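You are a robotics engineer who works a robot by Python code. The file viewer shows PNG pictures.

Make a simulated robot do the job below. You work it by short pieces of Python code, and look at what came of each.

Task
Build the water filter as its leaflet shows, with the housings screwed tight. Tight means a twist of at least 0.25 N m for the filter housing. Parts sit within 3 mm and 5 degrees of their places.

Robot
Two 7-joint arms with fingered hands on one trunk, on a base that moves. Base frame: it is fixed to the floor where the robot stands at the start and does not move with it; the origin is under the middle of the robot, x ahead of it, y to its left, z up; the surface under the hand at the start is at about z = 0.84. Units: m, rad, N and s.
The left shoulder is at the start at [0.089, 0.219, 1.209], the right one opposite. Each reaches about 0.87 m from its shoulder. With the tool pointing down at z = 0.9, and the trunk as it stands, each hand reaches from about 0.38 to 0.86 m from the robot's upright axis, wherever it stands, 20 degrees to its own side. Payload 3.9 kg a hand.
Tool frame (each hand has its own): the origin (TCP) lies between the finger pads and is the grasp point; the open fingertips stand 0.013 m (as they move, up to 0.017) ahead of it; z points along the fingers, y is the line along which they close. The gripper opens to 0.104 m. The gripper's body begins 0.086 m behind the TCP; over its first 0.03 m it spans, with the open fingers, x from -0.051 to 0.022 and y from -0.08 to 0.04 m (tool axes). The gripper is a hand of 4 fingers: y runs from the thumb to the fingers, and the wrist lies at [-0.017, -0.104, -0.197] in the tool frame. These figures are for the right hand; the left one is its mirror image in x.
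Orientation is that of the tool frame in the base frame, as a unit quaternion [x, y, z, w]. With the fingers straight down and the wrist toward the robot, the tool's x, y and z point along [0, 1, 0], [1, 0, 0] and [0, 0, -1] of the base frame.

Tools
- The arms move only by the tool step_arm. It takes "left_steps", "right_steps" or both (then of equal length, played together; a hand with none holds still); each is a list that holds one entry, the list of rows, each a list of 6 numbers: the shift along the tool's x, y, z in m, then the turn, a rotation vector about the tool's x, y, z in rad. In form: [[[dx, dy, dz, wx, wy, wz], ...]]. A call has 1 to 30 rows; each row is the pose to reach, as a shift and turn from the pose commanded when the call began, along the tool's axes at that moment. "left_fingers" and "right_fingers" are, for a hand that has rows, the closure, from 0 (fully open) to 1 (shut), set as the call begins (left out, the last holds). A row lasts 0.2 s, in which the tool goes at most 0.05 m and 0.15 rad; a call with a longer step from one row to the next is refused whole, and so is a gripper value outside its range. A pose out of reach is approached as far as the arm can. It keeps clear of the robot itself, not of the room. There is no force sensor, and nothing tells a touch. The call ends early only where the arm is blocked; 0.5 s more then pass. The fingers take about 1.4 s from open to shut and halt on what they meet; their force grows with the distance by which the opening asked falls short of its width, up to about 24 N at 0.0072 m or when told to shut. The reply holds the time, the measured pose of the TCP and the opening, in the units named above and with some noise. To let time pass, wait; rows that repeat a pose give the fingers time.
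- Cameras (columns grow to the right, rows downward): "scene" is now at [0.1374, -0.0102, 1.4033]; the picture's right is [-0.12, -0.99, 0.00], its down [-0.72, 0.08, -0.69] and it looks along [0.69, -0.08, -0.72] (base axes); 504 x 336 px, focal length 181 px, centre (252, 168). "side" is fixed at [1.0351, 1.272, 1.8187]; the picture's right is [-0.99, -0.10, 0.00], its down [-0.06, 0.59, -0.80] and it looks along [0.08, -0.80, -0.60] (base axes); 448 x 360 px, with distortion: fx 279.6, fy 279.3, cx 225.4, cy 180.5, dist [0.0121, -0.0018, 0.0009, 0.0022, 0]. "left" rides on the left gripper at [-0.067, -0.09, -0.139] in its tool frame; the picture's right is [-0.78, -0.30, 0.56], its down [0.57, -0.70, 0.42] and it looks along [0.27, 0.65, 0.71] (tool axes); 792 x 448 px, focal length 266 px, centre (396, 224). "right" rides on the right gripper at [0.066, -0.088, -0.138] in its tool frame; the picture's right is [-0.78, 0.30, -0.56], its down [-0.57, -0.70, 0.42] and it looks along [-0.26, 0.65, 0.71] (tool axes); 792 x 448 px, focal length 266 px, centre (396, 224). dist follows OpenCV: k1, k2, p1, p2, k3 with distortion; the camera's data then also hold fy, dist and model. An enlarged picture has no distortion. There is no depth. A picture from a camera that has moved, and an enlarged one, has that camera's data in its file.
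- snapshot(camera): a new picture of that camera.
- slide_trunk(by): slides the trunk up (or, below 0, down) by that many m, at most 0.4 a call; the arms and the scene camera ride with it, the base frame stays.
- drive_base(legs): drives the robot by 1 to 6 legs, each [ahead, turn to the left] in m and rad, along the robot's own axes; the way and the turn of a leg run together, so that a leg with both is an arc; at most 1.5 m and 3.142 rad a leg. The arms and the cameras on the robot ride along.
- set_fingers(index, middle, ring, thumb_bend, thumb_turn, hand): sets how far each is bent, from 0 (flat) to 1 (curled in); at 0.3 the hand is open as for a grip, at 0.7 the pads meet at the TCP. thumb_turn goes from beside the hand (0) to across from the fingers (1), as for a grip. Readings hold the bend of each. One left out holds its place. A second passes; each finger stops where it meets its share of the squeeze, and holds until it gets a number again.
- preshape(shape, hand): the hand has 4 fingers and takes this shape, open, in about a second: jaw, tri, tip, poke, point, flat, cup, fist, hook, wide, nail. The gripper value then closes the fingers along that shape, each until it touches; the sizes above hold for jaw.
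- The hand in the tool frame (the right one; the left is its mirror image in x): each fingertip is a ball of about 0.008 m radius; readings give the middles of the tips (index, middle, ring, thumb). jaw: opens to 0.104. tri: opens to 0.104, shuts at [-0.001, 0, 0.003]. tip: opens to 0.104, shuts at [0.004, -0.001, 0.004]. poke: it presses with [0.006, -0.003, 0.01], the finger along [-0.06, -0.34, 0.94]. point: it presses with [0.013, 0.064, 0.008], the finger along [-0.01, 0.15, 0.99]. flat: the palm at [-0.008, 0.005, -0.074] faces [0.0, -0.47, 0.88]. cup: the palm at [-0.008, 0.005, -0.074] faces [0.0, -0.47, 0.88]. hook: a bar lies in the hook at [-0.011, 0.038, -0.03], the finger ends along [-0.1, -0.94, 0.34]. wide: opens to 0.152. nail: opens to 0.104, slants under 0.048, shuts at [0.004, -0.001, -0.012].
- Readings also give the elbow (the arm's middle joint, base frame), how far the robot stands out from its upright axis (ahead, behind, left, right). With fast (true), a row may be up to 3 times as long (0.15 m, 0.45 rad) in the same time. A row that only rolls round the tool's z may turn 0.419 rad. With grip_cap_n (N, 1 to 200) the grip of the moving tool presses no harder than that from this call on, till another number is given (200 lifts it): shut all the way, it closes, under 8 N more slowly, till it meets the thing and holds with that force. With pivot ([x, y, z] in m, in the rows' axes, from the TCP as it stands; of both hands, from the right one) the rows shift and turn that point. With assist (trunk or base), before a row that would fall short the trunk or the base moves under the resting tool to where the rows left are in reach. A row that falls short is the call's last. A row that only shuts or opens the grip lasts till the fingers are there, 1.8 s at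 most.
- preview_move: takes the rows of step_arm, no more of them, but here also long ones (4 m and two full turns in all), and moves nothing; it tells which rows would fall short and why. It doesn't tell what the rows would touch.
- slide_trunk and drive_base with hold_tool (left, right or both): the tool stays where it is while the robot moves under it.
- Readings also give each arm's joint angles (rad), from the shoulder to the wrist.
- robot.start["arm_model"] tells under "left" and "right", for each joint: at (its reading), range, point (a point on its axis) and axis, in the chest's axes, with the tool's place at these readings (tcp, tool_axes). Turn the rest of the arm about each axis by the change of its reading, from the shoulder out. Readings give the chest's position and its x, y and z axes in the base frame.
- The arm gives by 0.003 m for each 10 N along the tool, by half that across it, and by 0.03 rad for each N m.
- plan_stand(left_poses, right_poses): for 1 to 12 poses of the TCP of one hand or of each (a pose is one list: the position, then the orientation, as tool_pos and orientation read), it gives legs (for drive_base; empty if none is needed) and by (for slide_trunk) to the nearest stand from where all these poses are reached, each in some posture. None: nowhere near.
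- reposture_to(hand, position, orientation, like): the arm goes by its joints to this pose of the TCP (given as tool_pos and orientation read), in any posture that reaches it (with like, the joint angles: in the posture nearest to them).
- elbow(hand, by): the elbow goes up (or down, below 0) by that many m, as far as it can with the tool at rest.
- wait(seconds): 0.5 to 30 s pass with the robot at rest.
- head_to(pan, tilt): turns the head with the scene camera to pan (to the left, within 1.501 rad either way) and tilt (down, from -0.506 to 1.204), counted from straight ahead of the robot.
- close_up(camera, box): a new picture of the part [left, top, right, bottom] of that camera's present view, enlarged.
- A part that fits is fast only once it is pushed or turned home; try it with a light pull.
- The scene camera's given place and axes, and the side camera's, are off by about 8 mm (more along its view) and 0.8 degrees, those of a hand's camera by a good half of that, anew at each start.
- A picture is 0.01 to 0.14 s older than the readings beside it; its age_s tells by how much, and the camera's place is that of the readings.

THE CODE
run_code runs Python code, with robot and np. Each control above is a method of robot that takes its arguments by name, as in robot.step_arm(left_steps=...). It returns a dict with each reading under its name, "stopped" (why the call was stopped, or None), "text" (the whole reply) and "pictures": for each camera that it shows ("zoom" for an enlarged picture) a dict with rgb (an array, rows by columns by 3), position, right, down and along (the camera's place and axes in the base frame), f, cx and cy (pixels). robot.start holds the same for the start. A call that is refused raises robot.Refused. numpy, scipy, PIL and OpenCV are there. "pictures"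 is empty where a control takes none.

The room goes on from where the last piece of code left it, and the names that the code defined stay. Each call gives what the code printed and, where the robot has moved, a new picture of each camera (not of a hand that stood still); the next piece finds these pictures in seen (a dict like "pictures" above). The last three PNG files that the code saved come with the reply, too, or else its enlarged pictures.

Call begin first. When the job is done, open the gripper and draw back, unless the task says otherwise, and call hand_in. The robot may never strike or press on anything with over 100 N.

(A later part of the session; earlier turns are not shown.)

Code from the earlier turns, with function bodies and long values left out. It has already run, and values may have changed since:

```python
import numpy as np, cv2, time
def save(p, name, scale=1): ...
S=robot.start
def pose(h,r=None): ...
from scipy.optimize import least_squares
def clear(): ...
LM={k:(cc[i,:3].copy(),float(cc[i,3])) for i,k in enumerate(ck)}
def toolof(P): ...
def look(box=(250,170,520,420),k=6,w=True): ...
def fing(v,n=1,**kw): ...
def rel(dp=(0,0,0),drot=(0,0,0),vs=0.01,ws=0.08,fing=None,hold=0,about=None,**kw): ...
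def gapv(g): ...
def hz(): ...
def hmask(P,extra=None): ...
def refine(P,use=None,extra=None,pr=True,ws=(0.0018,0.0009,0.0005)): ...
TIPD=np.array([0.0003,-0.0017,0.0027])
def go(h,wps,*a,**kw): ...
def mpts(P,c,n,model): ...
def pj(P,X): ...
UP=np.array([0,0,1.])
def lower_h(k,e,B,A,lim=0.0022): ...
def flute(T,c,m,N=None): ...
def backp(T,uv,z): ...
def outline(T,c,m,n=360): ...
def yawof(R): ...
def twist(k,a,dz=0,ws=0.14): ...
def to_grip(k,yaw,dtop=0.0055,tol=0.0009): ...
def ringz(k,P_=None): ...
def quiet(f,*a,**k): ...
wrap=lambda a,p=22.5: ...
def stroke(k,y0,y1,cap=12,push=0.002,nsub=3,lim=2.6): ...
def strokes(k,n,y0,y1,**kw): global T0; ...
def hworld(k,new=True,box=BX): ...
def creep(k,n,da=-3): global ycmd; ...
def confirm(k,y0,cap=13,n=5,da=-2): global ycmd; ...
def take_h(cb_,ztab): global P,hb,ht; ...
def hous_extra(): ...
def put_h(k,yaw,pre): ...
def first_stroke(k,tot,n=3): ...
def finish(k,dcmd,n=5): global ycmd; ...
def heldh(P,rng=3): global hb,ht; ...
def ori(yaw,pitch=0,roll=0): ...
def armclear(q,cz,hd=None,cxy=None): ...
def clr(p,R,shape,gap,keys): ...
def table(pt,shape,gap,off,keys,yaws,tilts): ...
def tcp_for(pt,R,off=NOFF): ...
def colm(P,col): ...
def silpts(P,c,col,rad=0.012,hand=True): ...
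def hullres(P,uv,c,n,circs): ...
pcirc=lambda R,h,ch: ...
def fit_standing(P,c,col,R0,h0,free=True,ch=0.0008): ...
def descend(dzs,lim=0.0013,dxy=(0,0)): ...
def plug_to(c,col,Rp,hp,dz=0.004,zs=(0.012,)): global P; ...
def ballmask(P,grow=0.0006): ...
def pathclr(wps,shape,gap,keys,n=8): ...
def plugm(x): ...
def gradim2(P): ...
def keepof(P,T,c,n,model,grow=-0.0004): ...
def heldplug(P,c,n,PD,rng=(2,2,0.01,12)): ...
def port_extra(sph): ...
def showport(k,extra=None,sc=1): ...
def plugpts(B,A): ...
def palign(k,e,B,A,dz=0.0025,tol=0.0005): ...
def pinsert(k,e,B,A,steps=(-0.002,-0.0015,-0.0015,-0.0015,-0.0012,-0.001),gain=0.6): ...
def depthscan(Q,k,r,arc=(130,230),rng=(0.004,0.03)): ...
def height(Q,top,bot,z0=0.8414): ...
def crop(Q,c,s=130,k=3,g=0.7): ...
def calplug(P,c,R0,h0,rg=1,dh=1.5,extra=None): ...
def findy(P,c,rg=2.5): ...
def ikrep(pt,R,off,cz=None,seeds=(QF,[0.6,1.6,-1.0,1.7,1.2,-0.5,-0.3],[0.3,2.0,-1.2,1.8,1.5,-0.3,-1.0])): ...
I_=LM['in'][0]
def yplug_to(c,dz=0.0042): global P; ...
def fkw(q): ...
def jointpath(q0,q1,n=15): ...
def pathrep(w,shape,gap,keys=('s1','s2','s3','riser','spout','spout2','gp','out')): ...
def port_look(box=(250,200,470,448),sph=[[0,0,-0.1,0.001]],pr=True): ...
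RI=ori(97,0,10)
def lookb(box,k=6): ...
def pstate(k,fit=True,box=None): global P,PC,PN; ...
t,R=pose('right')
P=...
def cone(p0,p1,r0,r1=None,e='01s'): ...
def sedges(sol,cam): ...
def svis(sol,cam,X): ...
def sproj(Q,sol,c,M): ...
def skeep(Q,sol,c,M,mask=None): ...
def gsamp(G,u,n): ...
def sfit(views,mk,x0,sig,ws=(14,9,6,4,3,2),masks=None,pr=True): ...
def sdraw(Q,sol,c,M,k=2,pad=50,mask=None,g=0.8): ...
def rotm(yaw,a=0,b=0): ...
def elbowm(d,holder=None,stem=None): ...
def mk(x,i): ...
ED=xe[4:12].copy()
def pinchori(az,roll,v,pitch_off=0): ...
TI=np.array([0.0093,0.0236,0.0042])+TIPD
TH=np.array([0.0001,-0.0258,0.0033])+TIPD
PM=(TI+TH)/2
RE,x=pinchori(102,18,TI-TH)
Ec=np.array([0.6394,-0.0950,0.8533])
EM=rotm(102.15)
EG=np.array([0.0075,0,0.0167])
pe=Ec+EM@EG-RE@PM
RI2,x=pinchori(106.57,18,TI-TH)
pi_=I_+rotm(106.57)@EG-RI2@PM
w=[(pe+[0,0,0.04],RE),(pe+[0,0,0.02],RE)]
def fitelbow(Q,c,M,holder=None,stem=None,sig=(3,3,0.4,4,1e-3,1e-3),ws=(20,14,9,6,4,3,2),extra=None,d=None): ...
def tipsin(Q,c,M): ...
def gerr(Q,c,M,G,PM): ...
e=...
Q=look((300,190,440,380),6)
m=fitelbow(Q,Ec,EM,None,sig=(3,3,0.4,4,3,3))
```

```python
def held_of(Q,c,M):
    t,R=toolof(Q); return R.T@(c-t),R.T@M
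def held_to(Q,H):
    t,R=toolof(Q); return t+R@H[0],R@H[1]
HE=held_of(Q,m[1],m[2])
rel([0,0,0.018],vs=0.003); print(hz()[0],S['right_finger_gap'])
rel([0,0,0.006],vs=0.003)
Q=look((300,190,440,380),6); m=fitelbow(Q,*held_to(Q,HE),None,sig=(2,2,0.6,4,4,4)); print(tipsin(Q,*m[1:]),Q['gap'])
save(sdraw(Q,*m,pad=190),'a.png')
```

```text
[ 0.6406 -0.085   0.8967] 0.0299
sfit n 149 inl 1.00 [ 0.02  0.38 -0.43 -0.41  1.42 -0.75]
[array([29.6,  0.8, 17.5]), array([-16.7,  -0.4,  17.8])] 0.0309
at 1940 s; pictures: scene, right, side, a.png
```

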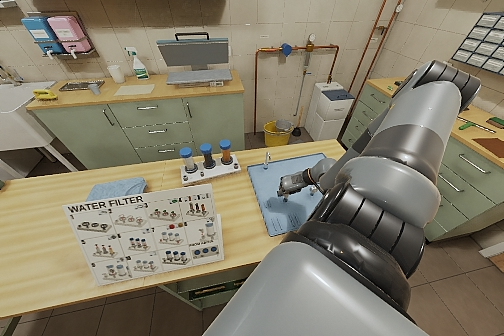

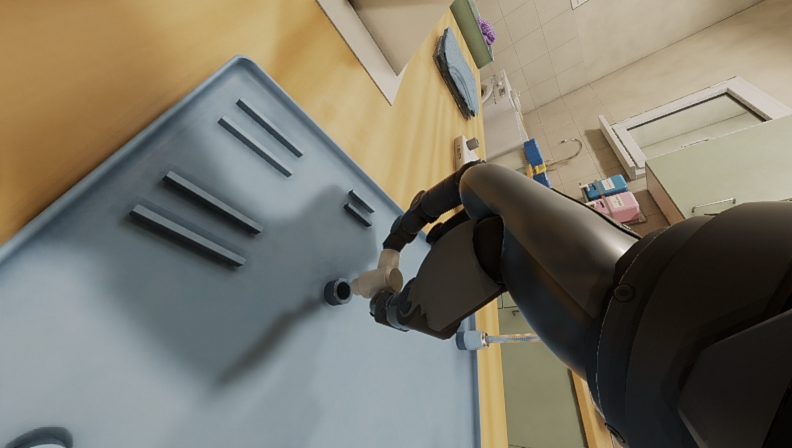

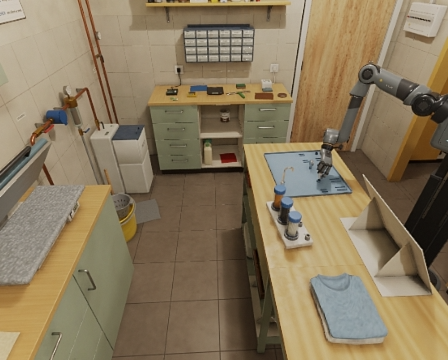

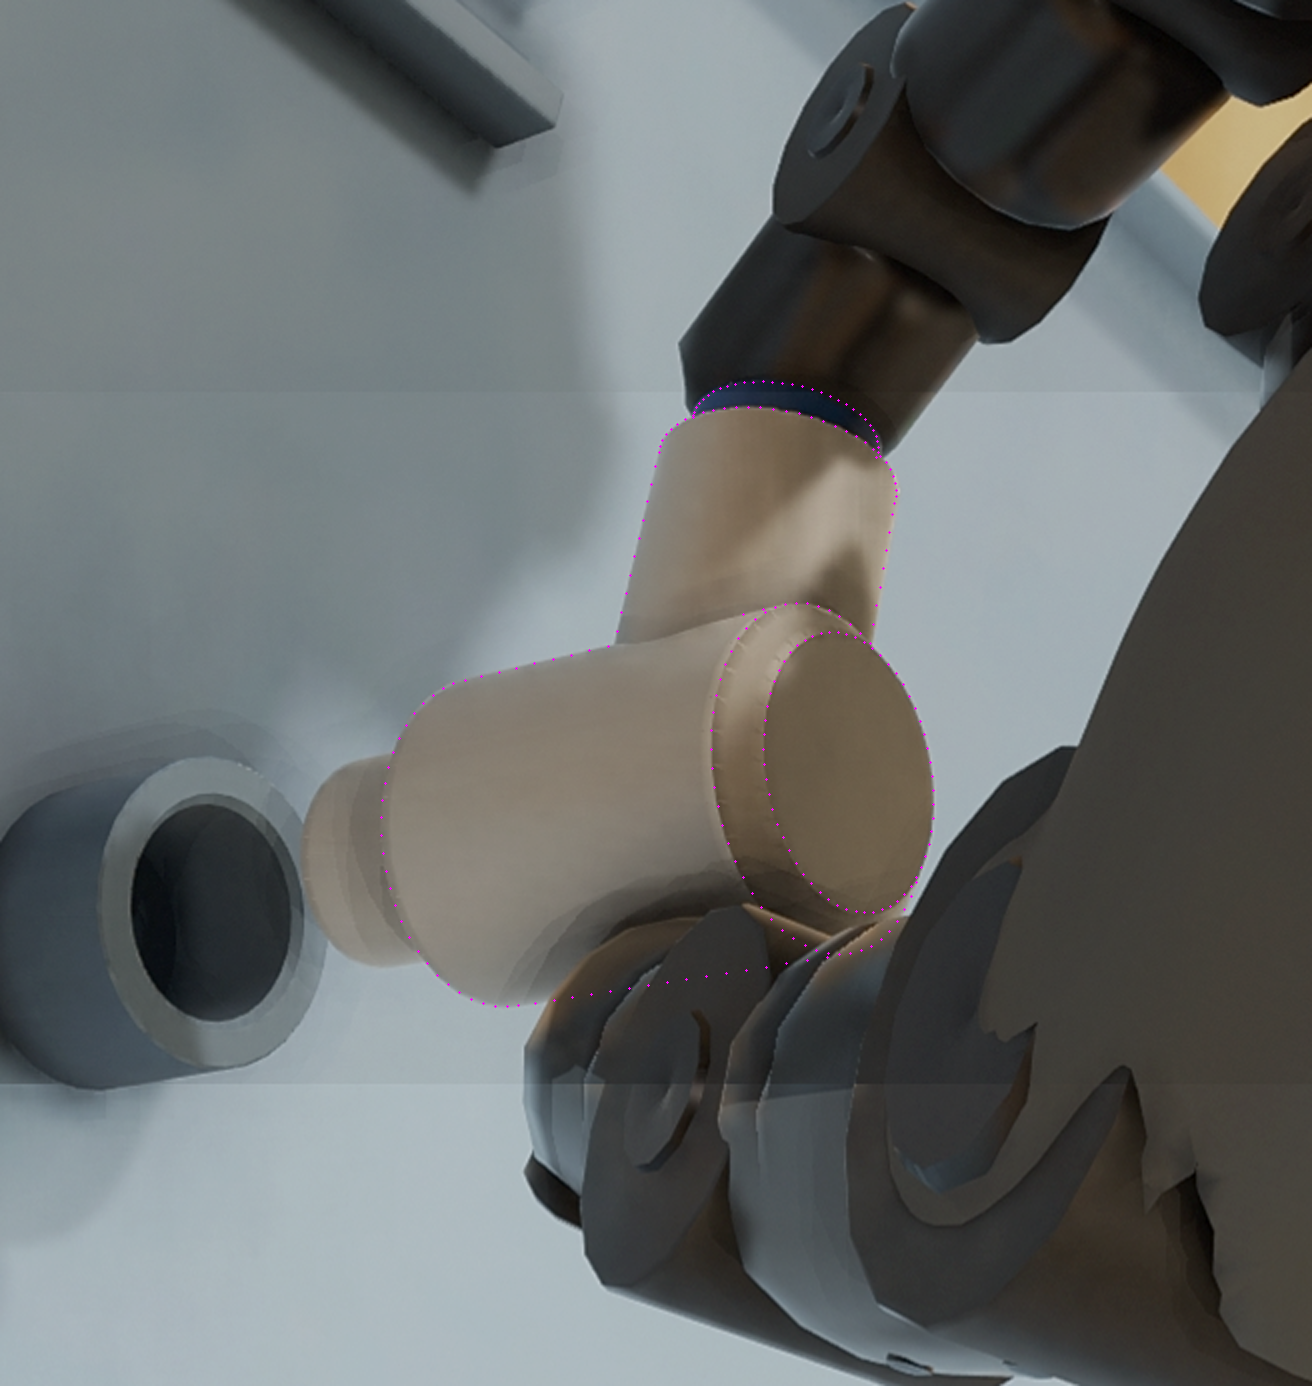

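```python
def polymask(Q,polys):
    H,W=Q['rgb'].shape[:2]; k=Q['f']/266.2; m=np.full((H,W),255,np.uint8)
    for poly in polys: cv2.fillPoly(m,[((np.array(poly,float)-[396,224])*k+[Q['cx'],Q['cy']]).astype(np.int32)],0)
    return m
EPOLY=[[(368,300),(376,290),(388,287),(402,289),(412,275),(430,245),(792,245),(792,448),(600,448),(368,335)]]
def fitpart(Q,sol,c,M,sig=(2,2,0.6,4,4,4),ws=(12,8,6,4,3,2),mask=None,pr=True):
    def mk(x,i): return sol,c+x[:3]/1000,cv2.Rodrigues(np.radians([x[4],x[5],x[3]]))[0]@M
    x=sfit([Q],mk,np.zeros(6),sig,ws,[mask],pr=pr); return mk(x,0)
c0,M0=m[1],m[2]; mk_=polymask(Q,EPOLY)
def mk(x,i): return elbowm(ED,None,x[6:8]),c0+x[:3]/1000,cv2.Rodrigues(np.radians([x[4],x[5],x[3]]))[0]@M0
x=sfit([Q],mk,[0,0,0,0,0,0,6.2,10],[1,1,0.5,2,2,2,1,3],masks=[mk_]); EST=x[6:8].copy(); m=mk(x,0); ESOL=m[0]; HE=held_of(Q,m[1],m[2])
def azim(M): return np.degrees(np.arctan2(M[1,0],M[0,0]))
print('az',azim(m[2]),'tilt',np.degrees(m[2][:2,2]),tipsin(Q,*m[1:]))
save(sdraw(Q,*m,pad=60,mask=mk_),'a.png')
def tool_for(c,M,H):
    R=M@H[1].T; return (np.array(c)-R@H[0],R)
MI=rotm(106.57); t,R=pose('right')
pI,RI=tool_for(I_+[0,0,0.02],MI,HE); print(pI,RI)
w=[(t+[0.01,0.01,0.03],R),(np.array([0.72,0.05,0.945]),R),(np.array([0.735,0.2,0.955]),RI),(np.array([0.735,0.32,0.955]),RI),(pI+[-0.018,-0.003,0.012],RI),(pI,RI)]
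print(pathrep(w,'tip',0.03))
```

```text
Traceback (most recent call last):
  File "code258", line 11, in <module>
    x=sfit([Q],mk,[0,0,0,0,0,0,6.2,10],[1,1,0.5,2,2,2,1,3],masks=[mk_]); EST=x[6:8].copy(); m=mk(x,0); ESOL=m[0]; HE=held_of(Q,m[1],m[2])
  File "code251", line 41, in sfit
    m=mk(x,i); k=skeep(Q,*m,masks[i]); u,n,_,_=sproj(Q,*m); u,n=u[k],n[k]; s=np.arange(-w*1.5,w*1.5+0.01,0.25)
  File "code258", line 10, in mk
    def mk(x,i): return elbowm(ED,None,x[6:8]),c0+x[:3]/1000,cv2.Rodrigues(np.radians([x[4],x[5],x[3]]))[0]@M0
                        ~~~~~~^^^^^^^^^^^^^^^^
  File "code252", line 5, in elbowm
    if stem: sol.append(cone([0,0,-stem[1]/1000],[0,0,0],stem[0]/1000,None,'0s'))
       ^^^^
ValueError: The truth value of an array with more than one element is ambiguous. Use a.any() or a.all()
at 1940 s; pictures: none, as the robot has not moved
```

```python
def mk(x,i): return elbowm(ED,None,tuple(x[6:8])),c0+x[:3]/1000,cv2.Rodrigues(np.radians([x[4],x[5],x[3]]))[0]@M0
x=sfit([Q],mk,[0,0,0,0,0,0,6.2,10],[1,1,0.5,2,2,2,1,3],masks=[mk_]); EST=x[6:8].copy(); m=mk(x,0); ESOL=m[0]; HE=held_of(Q,m[1],m[2])
def azim(M): return np.degrees(np.arctan2(M[1,0],M[0,0]))
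print('az',azim(m[2]),'tilt',np.degrees(m[2][:2,2]),tipsin(Q,*m[1:]))
save(sdraw(Q,*m,pad=60,mask=mk_),'a.png')
def tool_for(c,M,H):
    R=M@H[1].T; return (np.array(c)-R@H[0],R)
MI=rotm(106.57); t,R=pose('right')
pI,RI=tool_for(I_+[0,0,0.02],MI,HE); print(pI,RI)
w=[(t+[0.01,0.01,0.03],R),(np.array([0.72,0.05,0.945]),R),(np.array([0.735,0.2,0.955]),RI),(np.array([0.735,0.32,0.955]),RI),(pI+[-0.018,-0.003,0.012],RI),(pI,RI)]
print(pathrep(w,'tip',0.03))
```

```text
sfit n 237 inl 0.99 [-0.01  0.05 -0.03  0.11  0.12  0.07  6.23 10.32]
az 100.91461025211744 tilt [ 0.0679 -0.6089] [array([29.6,  0.8, 17.5]), array([-16.7,  -0.4,  17.9])]
[0.7638 0.3891 0.9316] [[-0.9437 -0.1406  0.2995]
 [-0.1144  0.988   0.1036]
 [-0.3105  0.0635 -0.9485]]
path ['122spout', '88spout', '75s2', '43s1', '32s1', '16s1']
[ 0.65  -0.076  0.933] [ 0.13  2.   -1.41  2.    1.05  0.54 -0.25] m 0.52 leaf 0.401 hand 0.248
[0.72  0.05  0.945] [ 0.35  1.79 -1.29  1.83  0.67  0.25  0.23] m 0.68 leaf 0.306 hand 0.195
[0.735 0.2   0.955] [ 0.97  1.5  -1.76  1.6   0.17  0.2   0.82] m 0.81 leaf 0.212 hand 0.131
[0.735 0.32  0.955] [ 1.22  1.19 -1.95  1.39  0.19  0.14  1.  ] m 0.62 leaf 0.168 hand 0.082
[0.746 0.386 0.944] [ 1.28  0.94 -2.03  1.12  0.27  0.2   1.06] m 0.53 leaf 0.157 hand 0.105
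[0.764 0.389 0.932] [ 1.24  0.86 -2.05  0.96  0.3   0.28  1.06] m 0.52 leaf 0.156 hand 0.126
True
at 1940 s; pictures: scene, side, a.png
```

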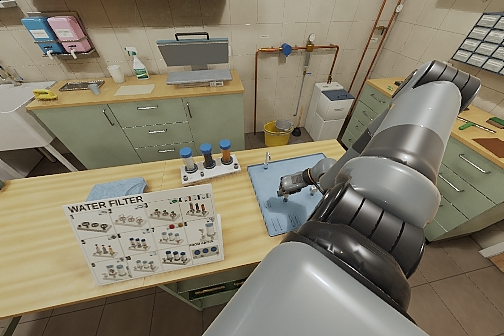

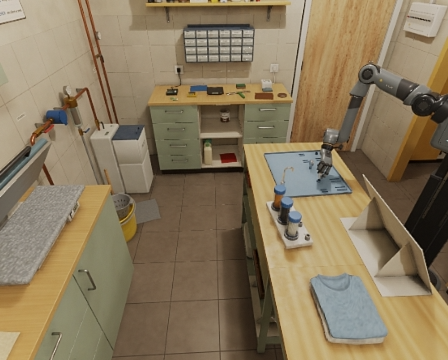

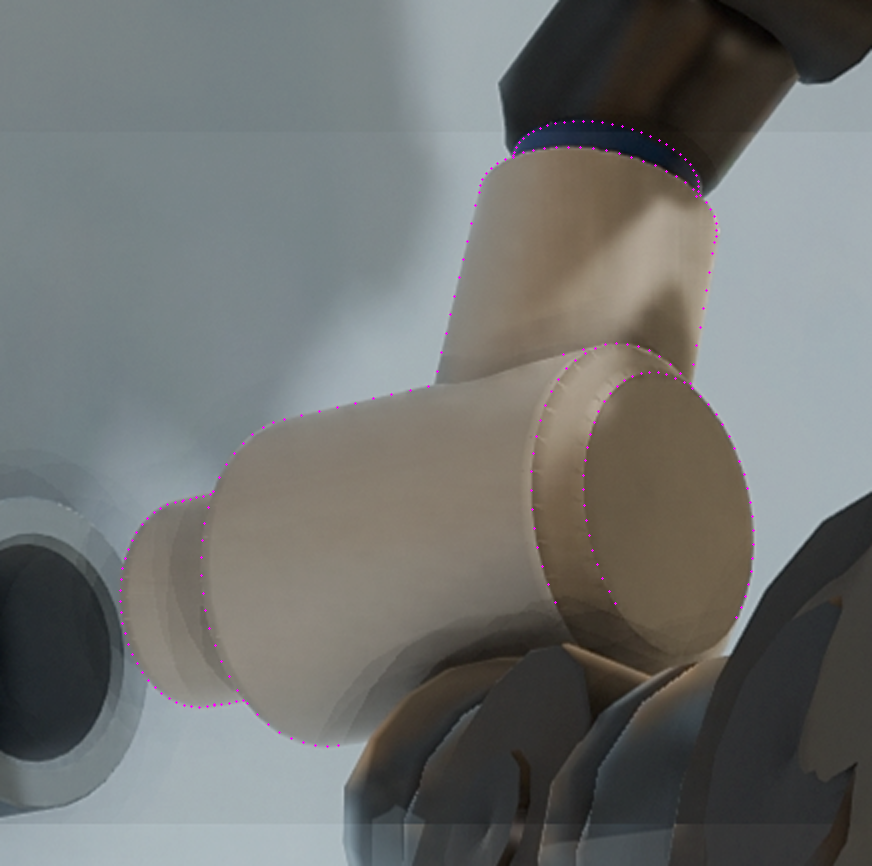

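```python
w=[(t+[0.01,0.01,0.03],R),(np.array([0.72,0.05,0.945]),R),(np.array([0.742,0.2,0.955]),RI),(np.array([0.742,0.32,0.955]),RI),(pI+[-0.018,-0.003,0.012],RI)]
for wp in w:
    go('right',[wp],vs=0.02,ws=0.06); print(clear())
def estate(k='in',box=(250,200,470,448),sig=(1.5,1.5,0.5,3,3,3),pr=True):
    global P,HE,m
    Q=lookb(box); t,R=pose('right'); ex=[[*(HE[0]+HE[1]@np.array(p)),r] for p,r in (([0,0,-0.006],0.0075),([0,0,0.005],0.011),([0,0,0.018],0.012),([0.016,0,0.017],0.010))]
    P=refine(Q,extra=port_extra(ex),pr=pr)
    m=fitpart(P,ESOL,*held_to(P,HE),sig=sig,mask=polymask(P,EPOLY),pr=pr); HE=held_of(P,m[1],m[2])
    e=m[1]-LM[k][0]; tip=m[1]-m[2][:,2]*0.0113-LM[k][0]
    print('   base',(e*1000).round(1),'tip',(tip*1000).round(1),'az %.1f'%azim(m[2]),'tilt',np.degrees(m[2][:2,2]).round(1),'gap',P['gap'],tipsin(P,*m[1:])); return e,tip
def showp(k,pad=170):
    im=P['rgb'].copy(); u=np.vstack([pj(P,mpts(P,LM[k][0],UP,[(LM[k][1],0,-180,176)])[0]),sproj(P,*m)[0][skeep(P,*m)]])
    im=(255*(im/255.)**0.8).astype(np.uint8); lo=np.maximum(u.min(0)-pad,0).astype(int); hi=(u.max(0)+pad).astype(int)
    im=cv2.resize(im[lo[1]:hi[1],lo[0]:hi[0]],None,fx=1.5,fy=1.5,interpolation=cv2.INTER_CUBIC)
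    for v in (u-lo)*1.5: cv2.circle(im,(int(v[0]),int(v[1])),1,(255,0,255),-1)
    return im
e,tip=estate(); save(showp('in'),'a.png')
```

```text
right at [ 0.6491 -0.0751  0.9341] err mm [-0.6  0.6  1.4] deg [ 0.15  0.01 -0.21] gap 0.0309 t 1940.4
elbow [ 0.466 -0.234  1.436] leaf 0.400 q [0.129, 2.0, -1.405, 1.998, 1.054, 0.536, -0.243]
right at [0.7213 0.0501 0.944 ] err mm [ 1.3  0.1 -1. ] deg [ 0.02  0.   -0.11] gap 0.0312 t 1942.5
elbow [ 0.493 -0.224  1.38 ] leaf 0.306 q [0.347, 1.777, -1.292, 1.819, 0.654, 0.255, 0.248]
right at [0.7407 0.2005 0.9534] err mm [-1.3  0.5 -1.6] deg [-0.08  0.2   0.14] gap 0.0308 t 1944.7
elbow [ 0.544 -0.142  1.351] leaf 0.217 q [1.016, 1.485, -1.801, 1.581, 0.194, 0.213, 0.806]
right at [0.7428 0.3176 0.9554] err mm [ 0.8 -2.4  0.4] deg [-0.17 -0.26  0.11] gap 0.0307 t 1946.3
elbow [ 0.566 -0.046  1.34 ] leaf 0.174 q [1.241, 1.176, -1.972, 1.365, 0.215, 0.159, 0.986]
right at [0.747  0.3877 0.9448] err mm [1.2 1.6 1.2] deg [-0.15 -0.26 -0.01] gap 0.0303 t 1947.7
elbow [0.559 0.022 1.321] leaf 0.157 q [1.292, 0.93, -2.053, 1.112, 0.288, 0.202, 1.059]
refine [-0.7  0.3 -0.9] [0.03 0.13 0.05] [('s1', 63), ('in', 41), ('gp', 40)] inl 0.99
sfit n 238 inl 1.00 [ 0.13  0.1  -0.22 -0.09 -0.23 -0.21]
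   base [-19.6  -0.8  32.2] tip [-19.5  -0.9  20.9] az 106.6 tilt [-0.4  0.3] gap 0.0303 [array([30.4,  0.8, 18.1]), array([-17.7,  -0.7,  19.1])]
at 1948 s; pictures: scene, right, side, a.png
```

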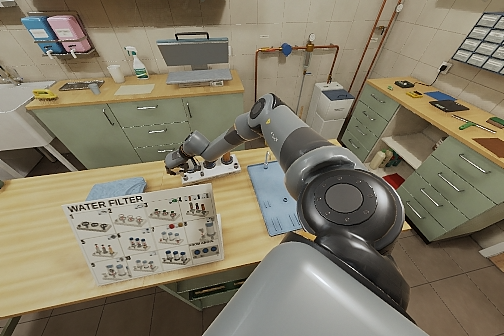

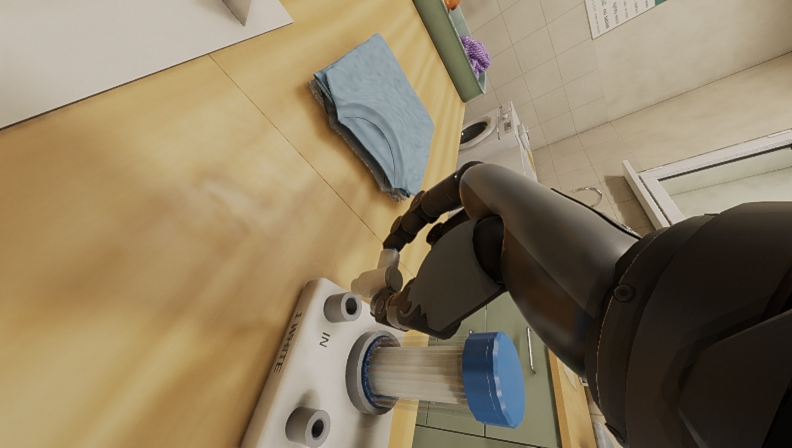

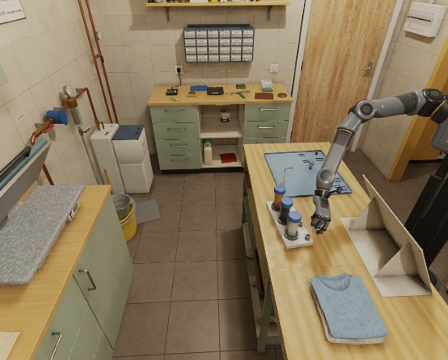

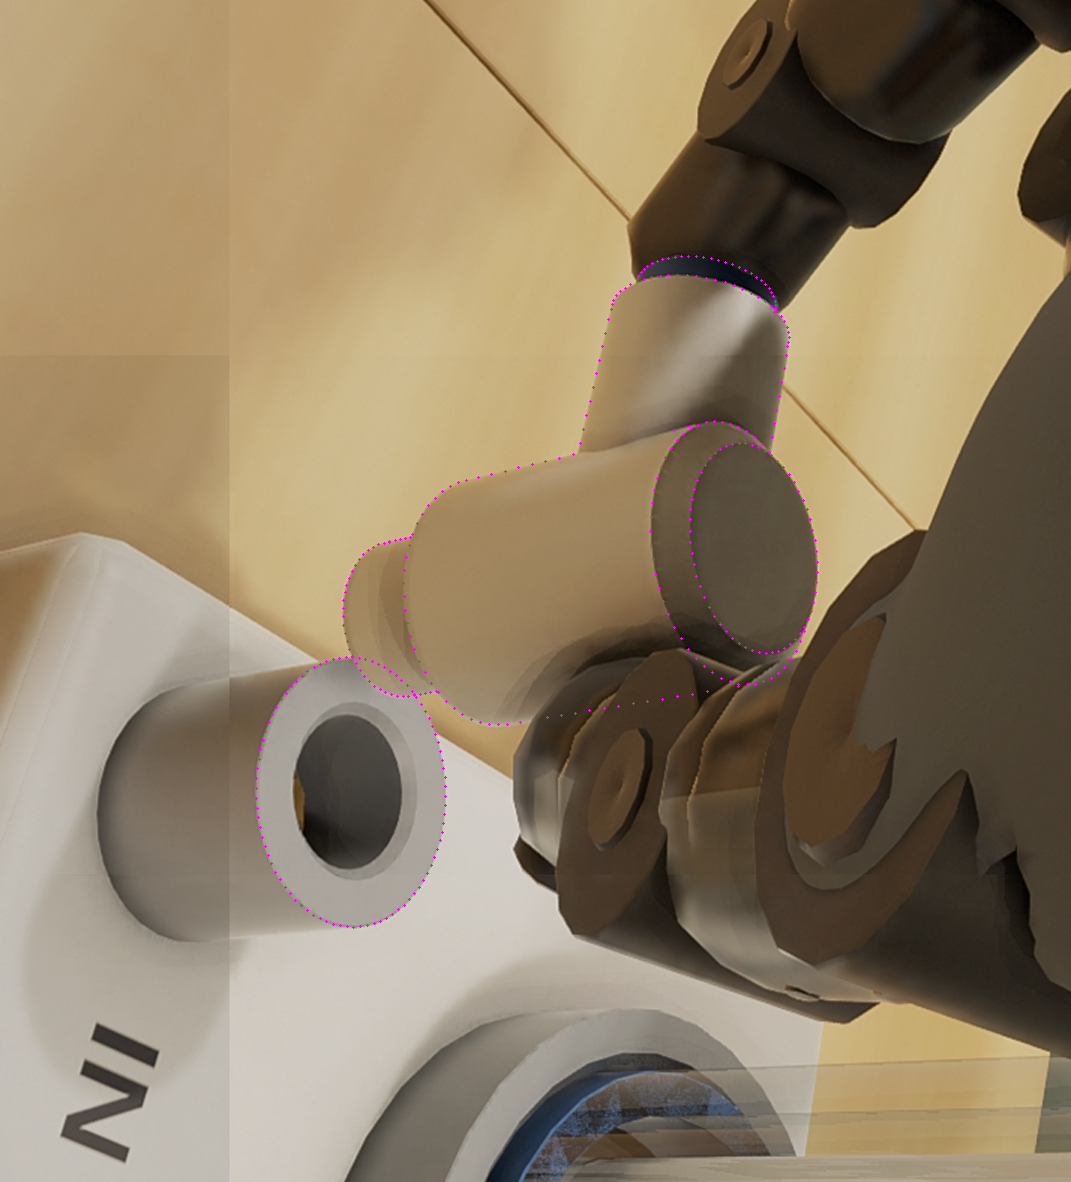

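```python
rel([-tip[0],-tip[1],0.006-tip[2]],vs=0.006); e,tip=estate()
for i in range(4):
    rel([-tip[0]*0.8,-tip[1]*0.8,0.002-tip[2]],vs=0.004); e,tip=estate()
    if np.linalg.norm(tip[:2])<0.0006: break
save(showp('in'),'a.png')
```

```text
refine [-0.8 -0.5 -0.7] [0.06 0.06 0.08] [('s1', 53), ('in', 35), ('gp', 48)] inl 0.96
sfit n 236 inl 1.00 [-0.16 -0.27  0.18 -0.14 -0.18  0.02]
   base [-2.  -0.4 18. ] tip [-2.  -0.5  6.7] az 106.5 tilt [0.2 0.5] gap 0.0303 [array([30.6,  0.6, 18. ]), array([-17.5,  -1. ,  18.9])]
refine [-0.5 -0.3 -0.2] [0.09 0.07 0.05] [('s1', 49), ('in', 34), ('gp', 48)] inl 0.98
sfit n 237 inl 1.00 [-0.01 -0.01  0.01  0.04  0.04 -0.  ]
   base [ 0.2  0.2 12.7] tip [0.1 0.1 1.4] az 106.5 tilt [0.2 0.4] gap 0.0303 [array([30.6,  0.6, 18. ]), array([-17.5,  -1. ,  18.9])]
at 1951 s; pictures: scene, right, side, a.png
```

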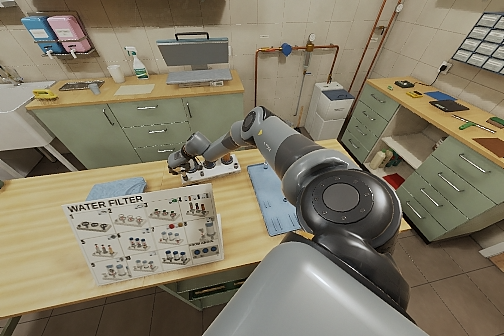

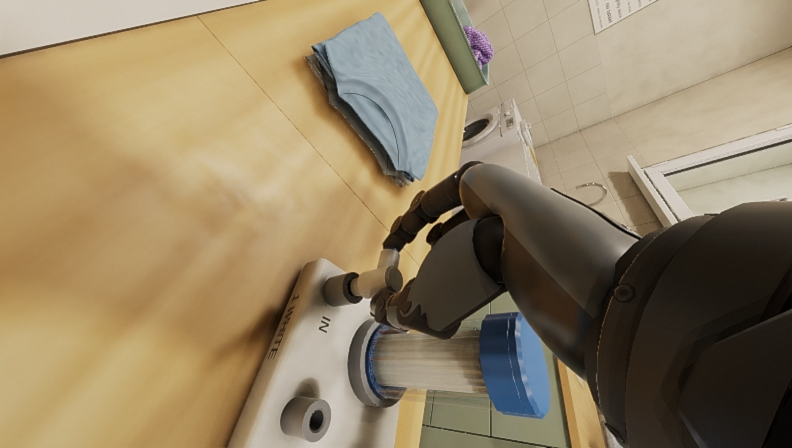

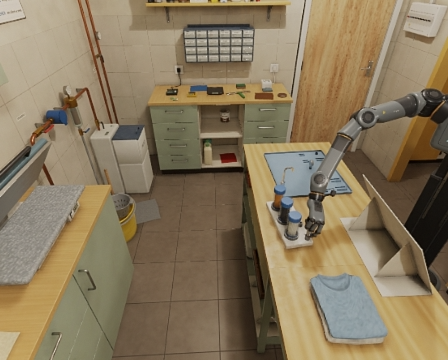

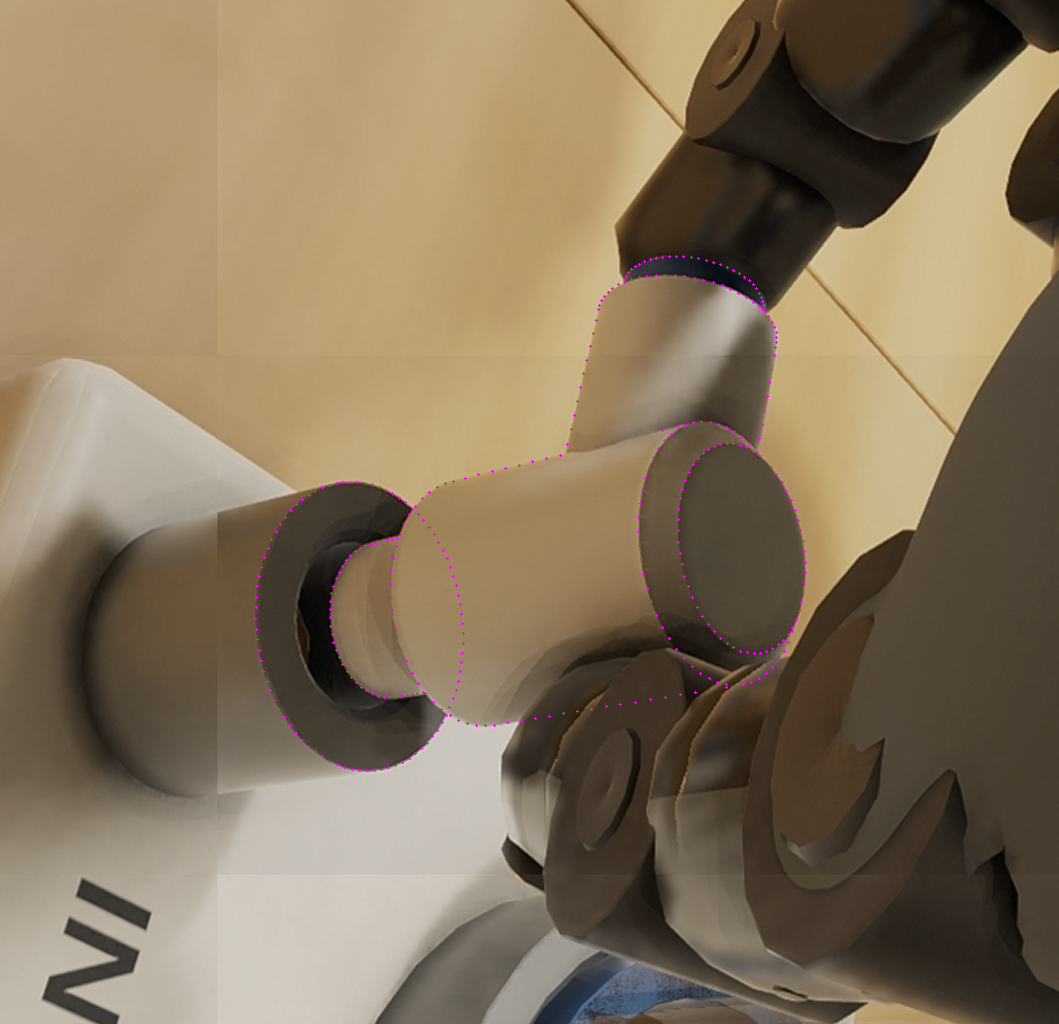

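```python
rel([0,0,-0.007],vs=0.002); print(hz()[0]); e,tip=estate()
save(showp('in'),'a.png')
```

```text
[0.7685 0.3895 0.9163]
refine [-1.2 -0.4  0.1] [0.1  0.07 0.06] [('s1', 50), ('in', 30), ('gp', 48)] inl 0.97
sfit n 226 inl 0.96 [-0.73 -1.03  0.39 -0.63 -2.43  2.95]
   base [ 0.1 -0.8  5.9] tip [-0.6 -1.4 -5.3] az 106.0 tilt [3.2 2.8] gap 0.0277 [array([28.7,  1.8, 17.7]), array([-14.8,  -1.4,  19.2])]
at 1953 s; pictures: scene, right, side, a.png
```

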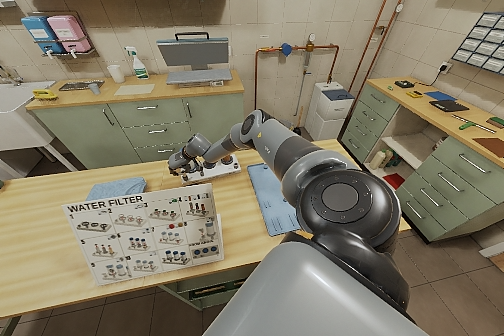

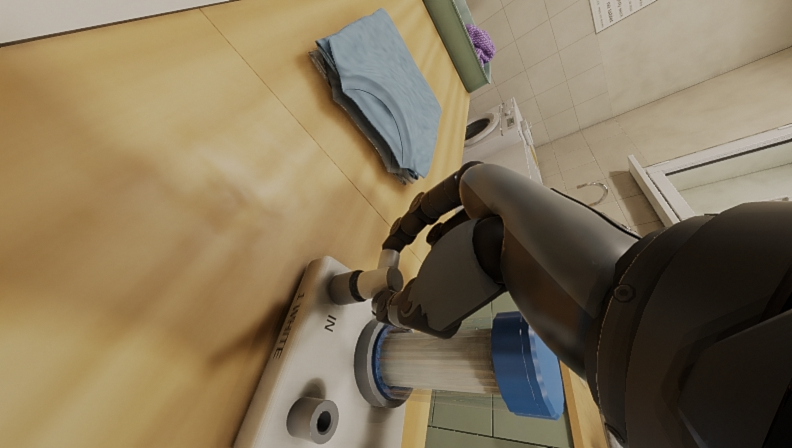

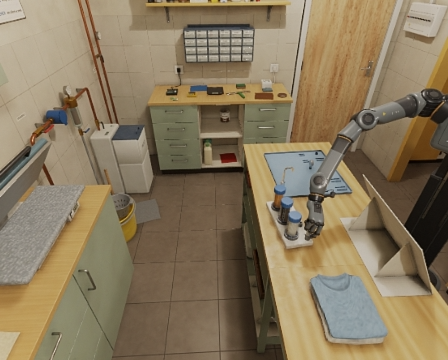

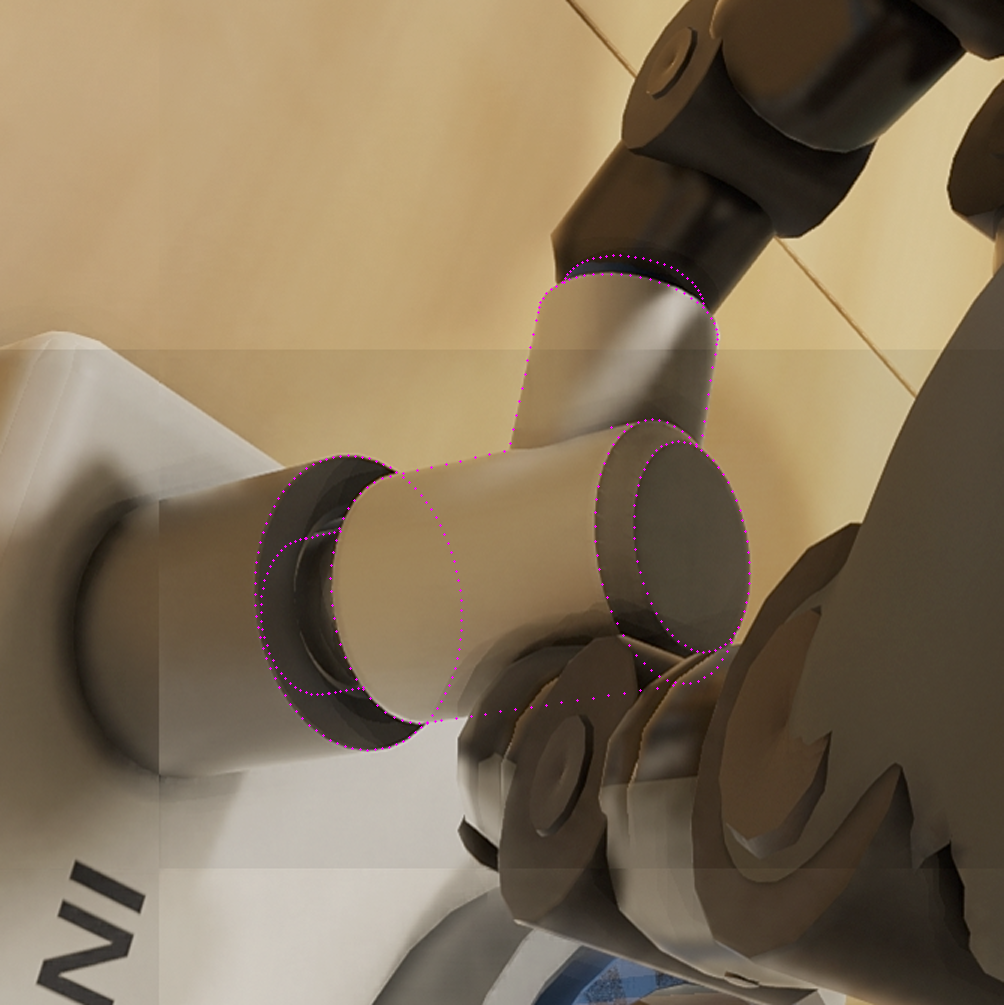

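```python
ESOL=elbowm(ED)
m=fitpart(P,ESOL,m[1],m[2],sig=(1.5,1.5,0.5,3,3,3),mask=polymask(P,EPOLY)); HE=held_of(P,m[1],m[2])
print((m[1]-I_)*1000,azim(m[2]),np.degrees(m[2][:2,2]),tipsin(P,*m[1:]))
t,R=toolof(P); print('pinch mid vs wanted',(t+R@(P['tips'][0]+P['tips'][3]+2*TIPD)/2-I_-MI@np.array([0.0065,0,0.018]))*1000)
save(showp('in'),'a.png')
```

```text
sfit n 189 inl 0.98 [ 0.06  0.15 -0.02  0.42  0.36 -0.05]
[ 0.119  -0.6733  5.9057] 106.38145915784987 [3.0834 2.473 ] [array([28.7,  1.6, 17.6]), array([-14.8,  -1.2,  19.3])]
pinch mid vs wanted [0.7999 0.4935 6.1264]
at 1953 s; pictures: a.png
```

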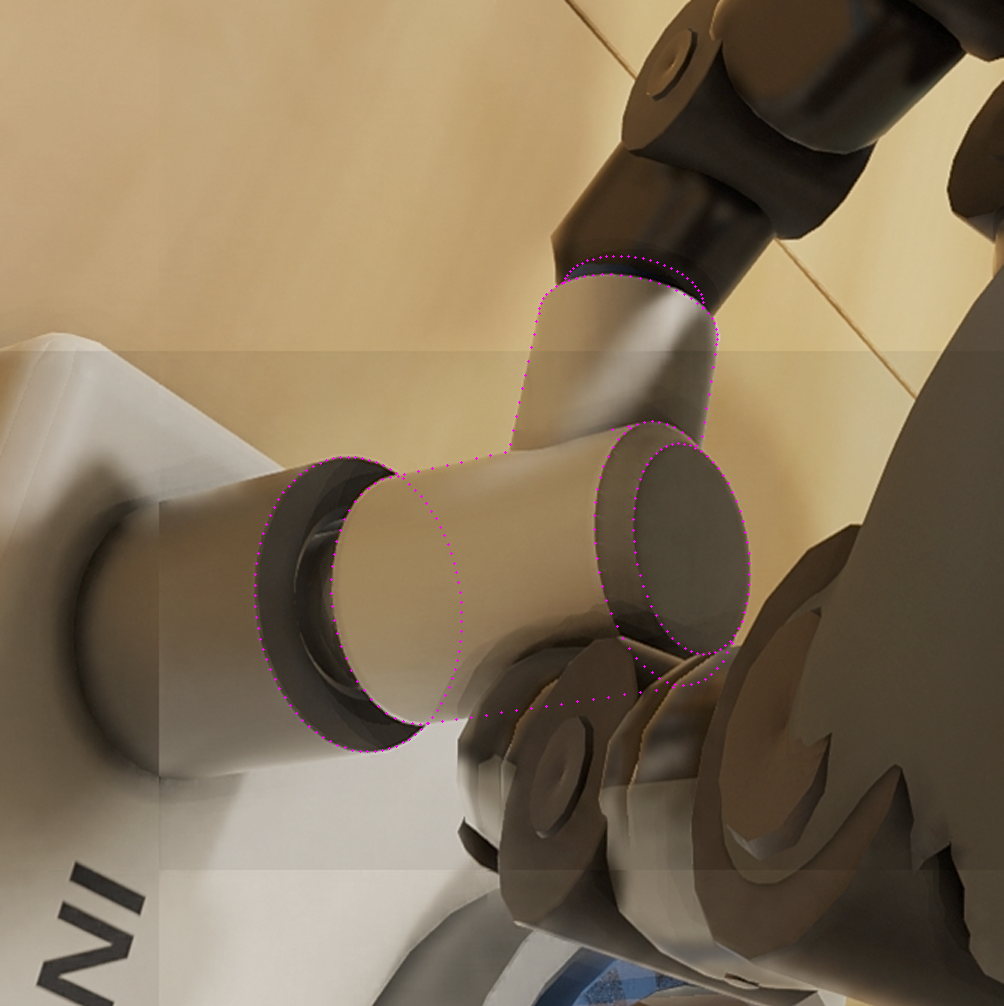

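```python
rel([-0.0008,-0.0004,-0.004],vs=0.0015); print(hz()[0]); e,tip=estate()
t,R=toolof(P); print('pinch mid vs wanted',(t+R@(P['tips'][0]+P['tips'][3]+2*TIPD)/2-I_-MI@np.array([0.0065,0,0.018]))*1000)
save(showp('in'),'a.png')
```

```text
[0.7663 0.3887 0.912 ]
refine [-0.5 -0.2  0.6] [0.08 0.04 0.08] [('s1', 49), ('in', 14), ('gp', 47)] inl 0.95
sfit n 188 inl 0.99 [ 0.92  0.49 -0.02  0.24  1.3  -2.92]
   base [-0.4 -0.9  1.9] tip [-0.4 -1.1 -9.4] az 106.6 tilt [0.1 1.2] gap 0.0274 [array([28.7,  1.6, 17.5]), array([-14.9,  -1.2,  19.3])]
pinch mid vs wanted [-0.6601 -0.2173  2.1212]
at 1955 s; pictures: scene, right, side, a.png
```

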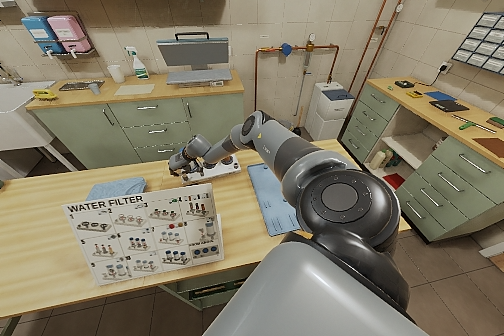

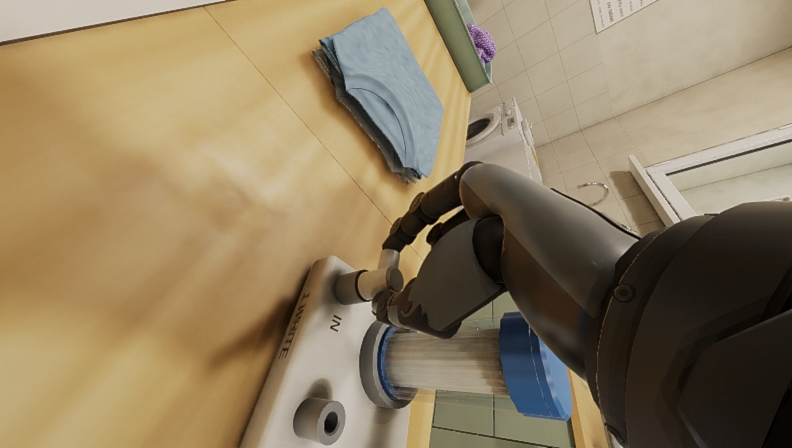

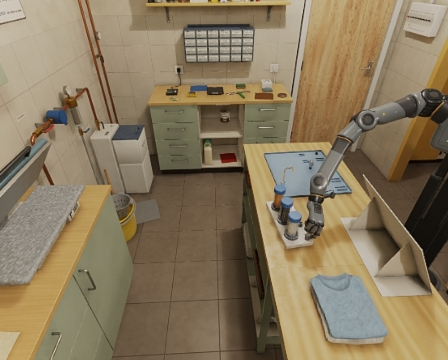

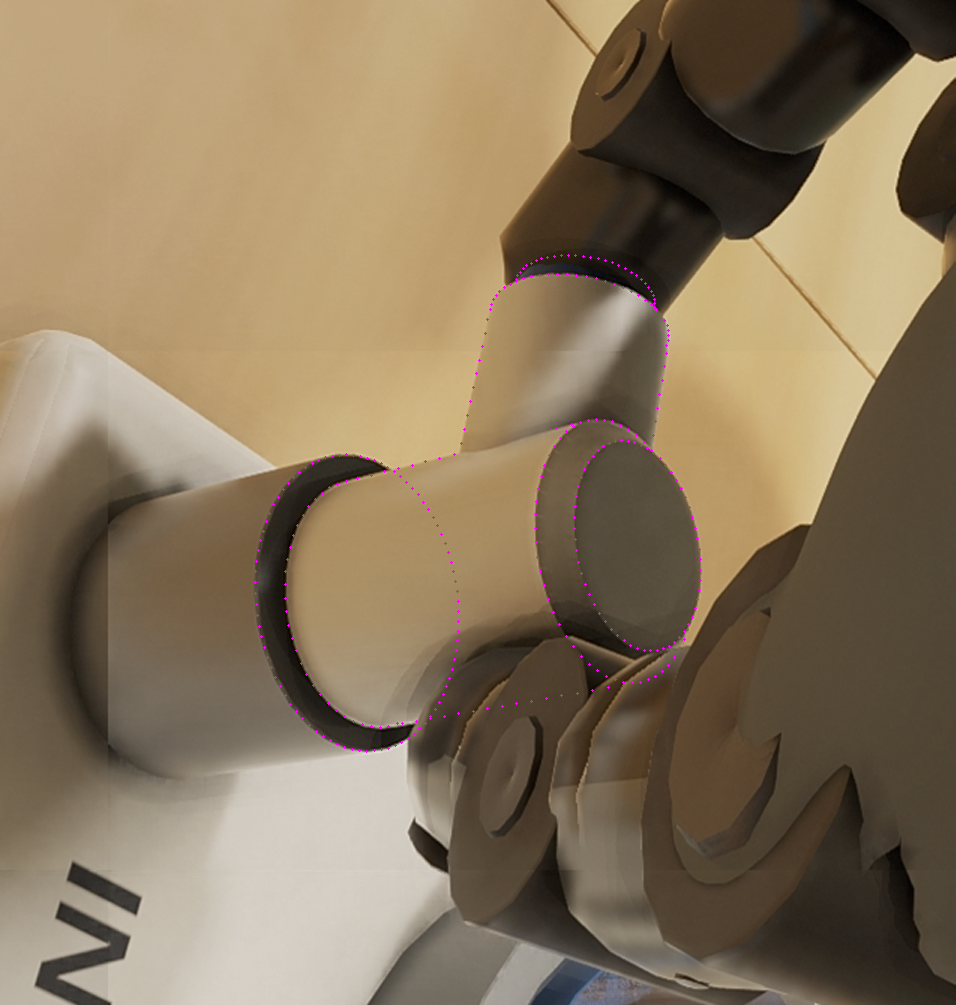

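```python
z0=hz()[0][2]; rel([0.0003,0,-0.003],vs=0.001); print(hz()[0],hz()[0][2]-z0); e,tip=estate()
def seatfit(Q,sol,k,M,z=0.0,mask=None):
    m=fitpart(Q,sol,LM[k][0]+[0,0,z],M,sig=(0.15,0.15,2,3,2,2),mask=mask); print('   on axis:',((m[1]-LM[k][0])*1000).round(2),'az %.1f'%azim(m[2]),'tilt',np.degrees(m[2][:2,2]).round(1)); return m
m=seatfit(P,ESOL,'in',m[2],0.0005,polymask(P,EPOLY))
save(showp('in'),'a.png')
```

```text
[0.767  0.3893 0.9111] -0.0008708057036336259
refine [-0.8 -0.7  0.3] [0.09 0.05 0.06] [('s1', 48), ('in', 14), ('gp', 47)] inl 0.96
sfit n 189 inl 0.98 [-0.09  0.29  0.22 -0.02 -0.06  0.4 ]
   base [-0.1 -0.7  0.9] tip [ -0.2  -0.9 -10.4] az 106.5 tilt [0.5 1.2] gap 0.0274 [array([28.4,  1.7, 17.2]), array([-15.2,  -1.1,  19.1])]
sfit n 191 inl 0.97 [ 0.13 -0.25  0.04  0.2   0.15  0.14]
   on axis: [ 0.13 -0.25  0.54] az 106.7 tilt [0.7 1.1]
at 1958 s; pictures: scene, side, a.png
```

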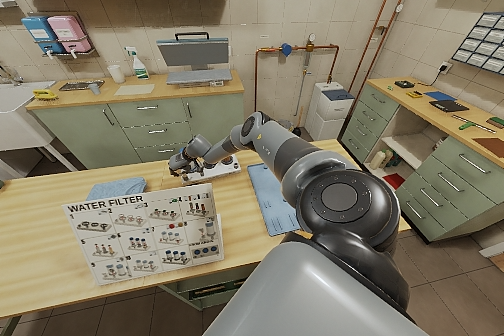

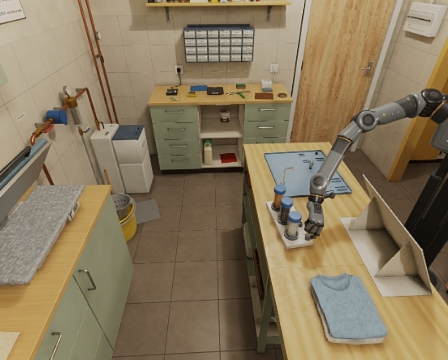

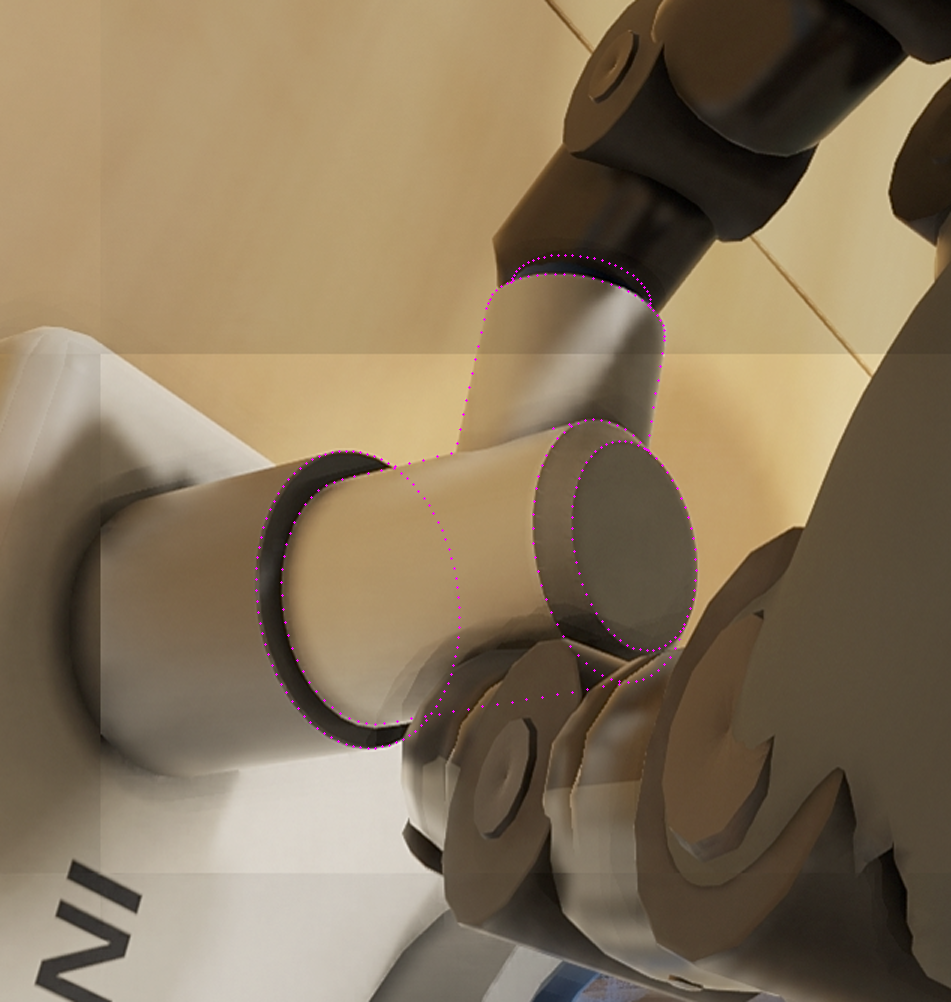

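```python
z0=hz()[0][2]; rel([0,0,-0.003],vs=0.001,fing=1.0,grip_cap_n=10); print(hz()[0],hz()[0][2]-z0); e,tip=estate()
m=seatfit(P,ESOL,'in',m[2],0.0005,polymask(P,EPOLY))
save(showp('in'),'a.png')
```

```text
[0.7673 0.3889 0.9112] 0.0002978466019223358
refine [-0.8 -0.5  0.2] [0.07 0.06 0.06] [('s1', 48), ('in', 15), ('gp', 46)] inl 0.96
sfit n 196 inl 0.99 [-0.65  0.1   0.3  -0.06  0.72 -0.5 ]
   base [-0.5 -0.5  1.1] tip [ -0.5  -0.6 -10.2] az 106.3 tilt [-0.1  0.3] gap 0.0277 [array([28.3,  1. , 16.7]), array([-12.8,  -1.4,  17.6])]
sfit n 197 inl 0.99 [-0.17 -0.07  0.17  0.1   0.06  0.04]
   on axis: [-0.17 -0.07  0.67] az 106.4 tilt [-0.1  0.2]
at 1961 s; pictures: scene, side, a.png
```

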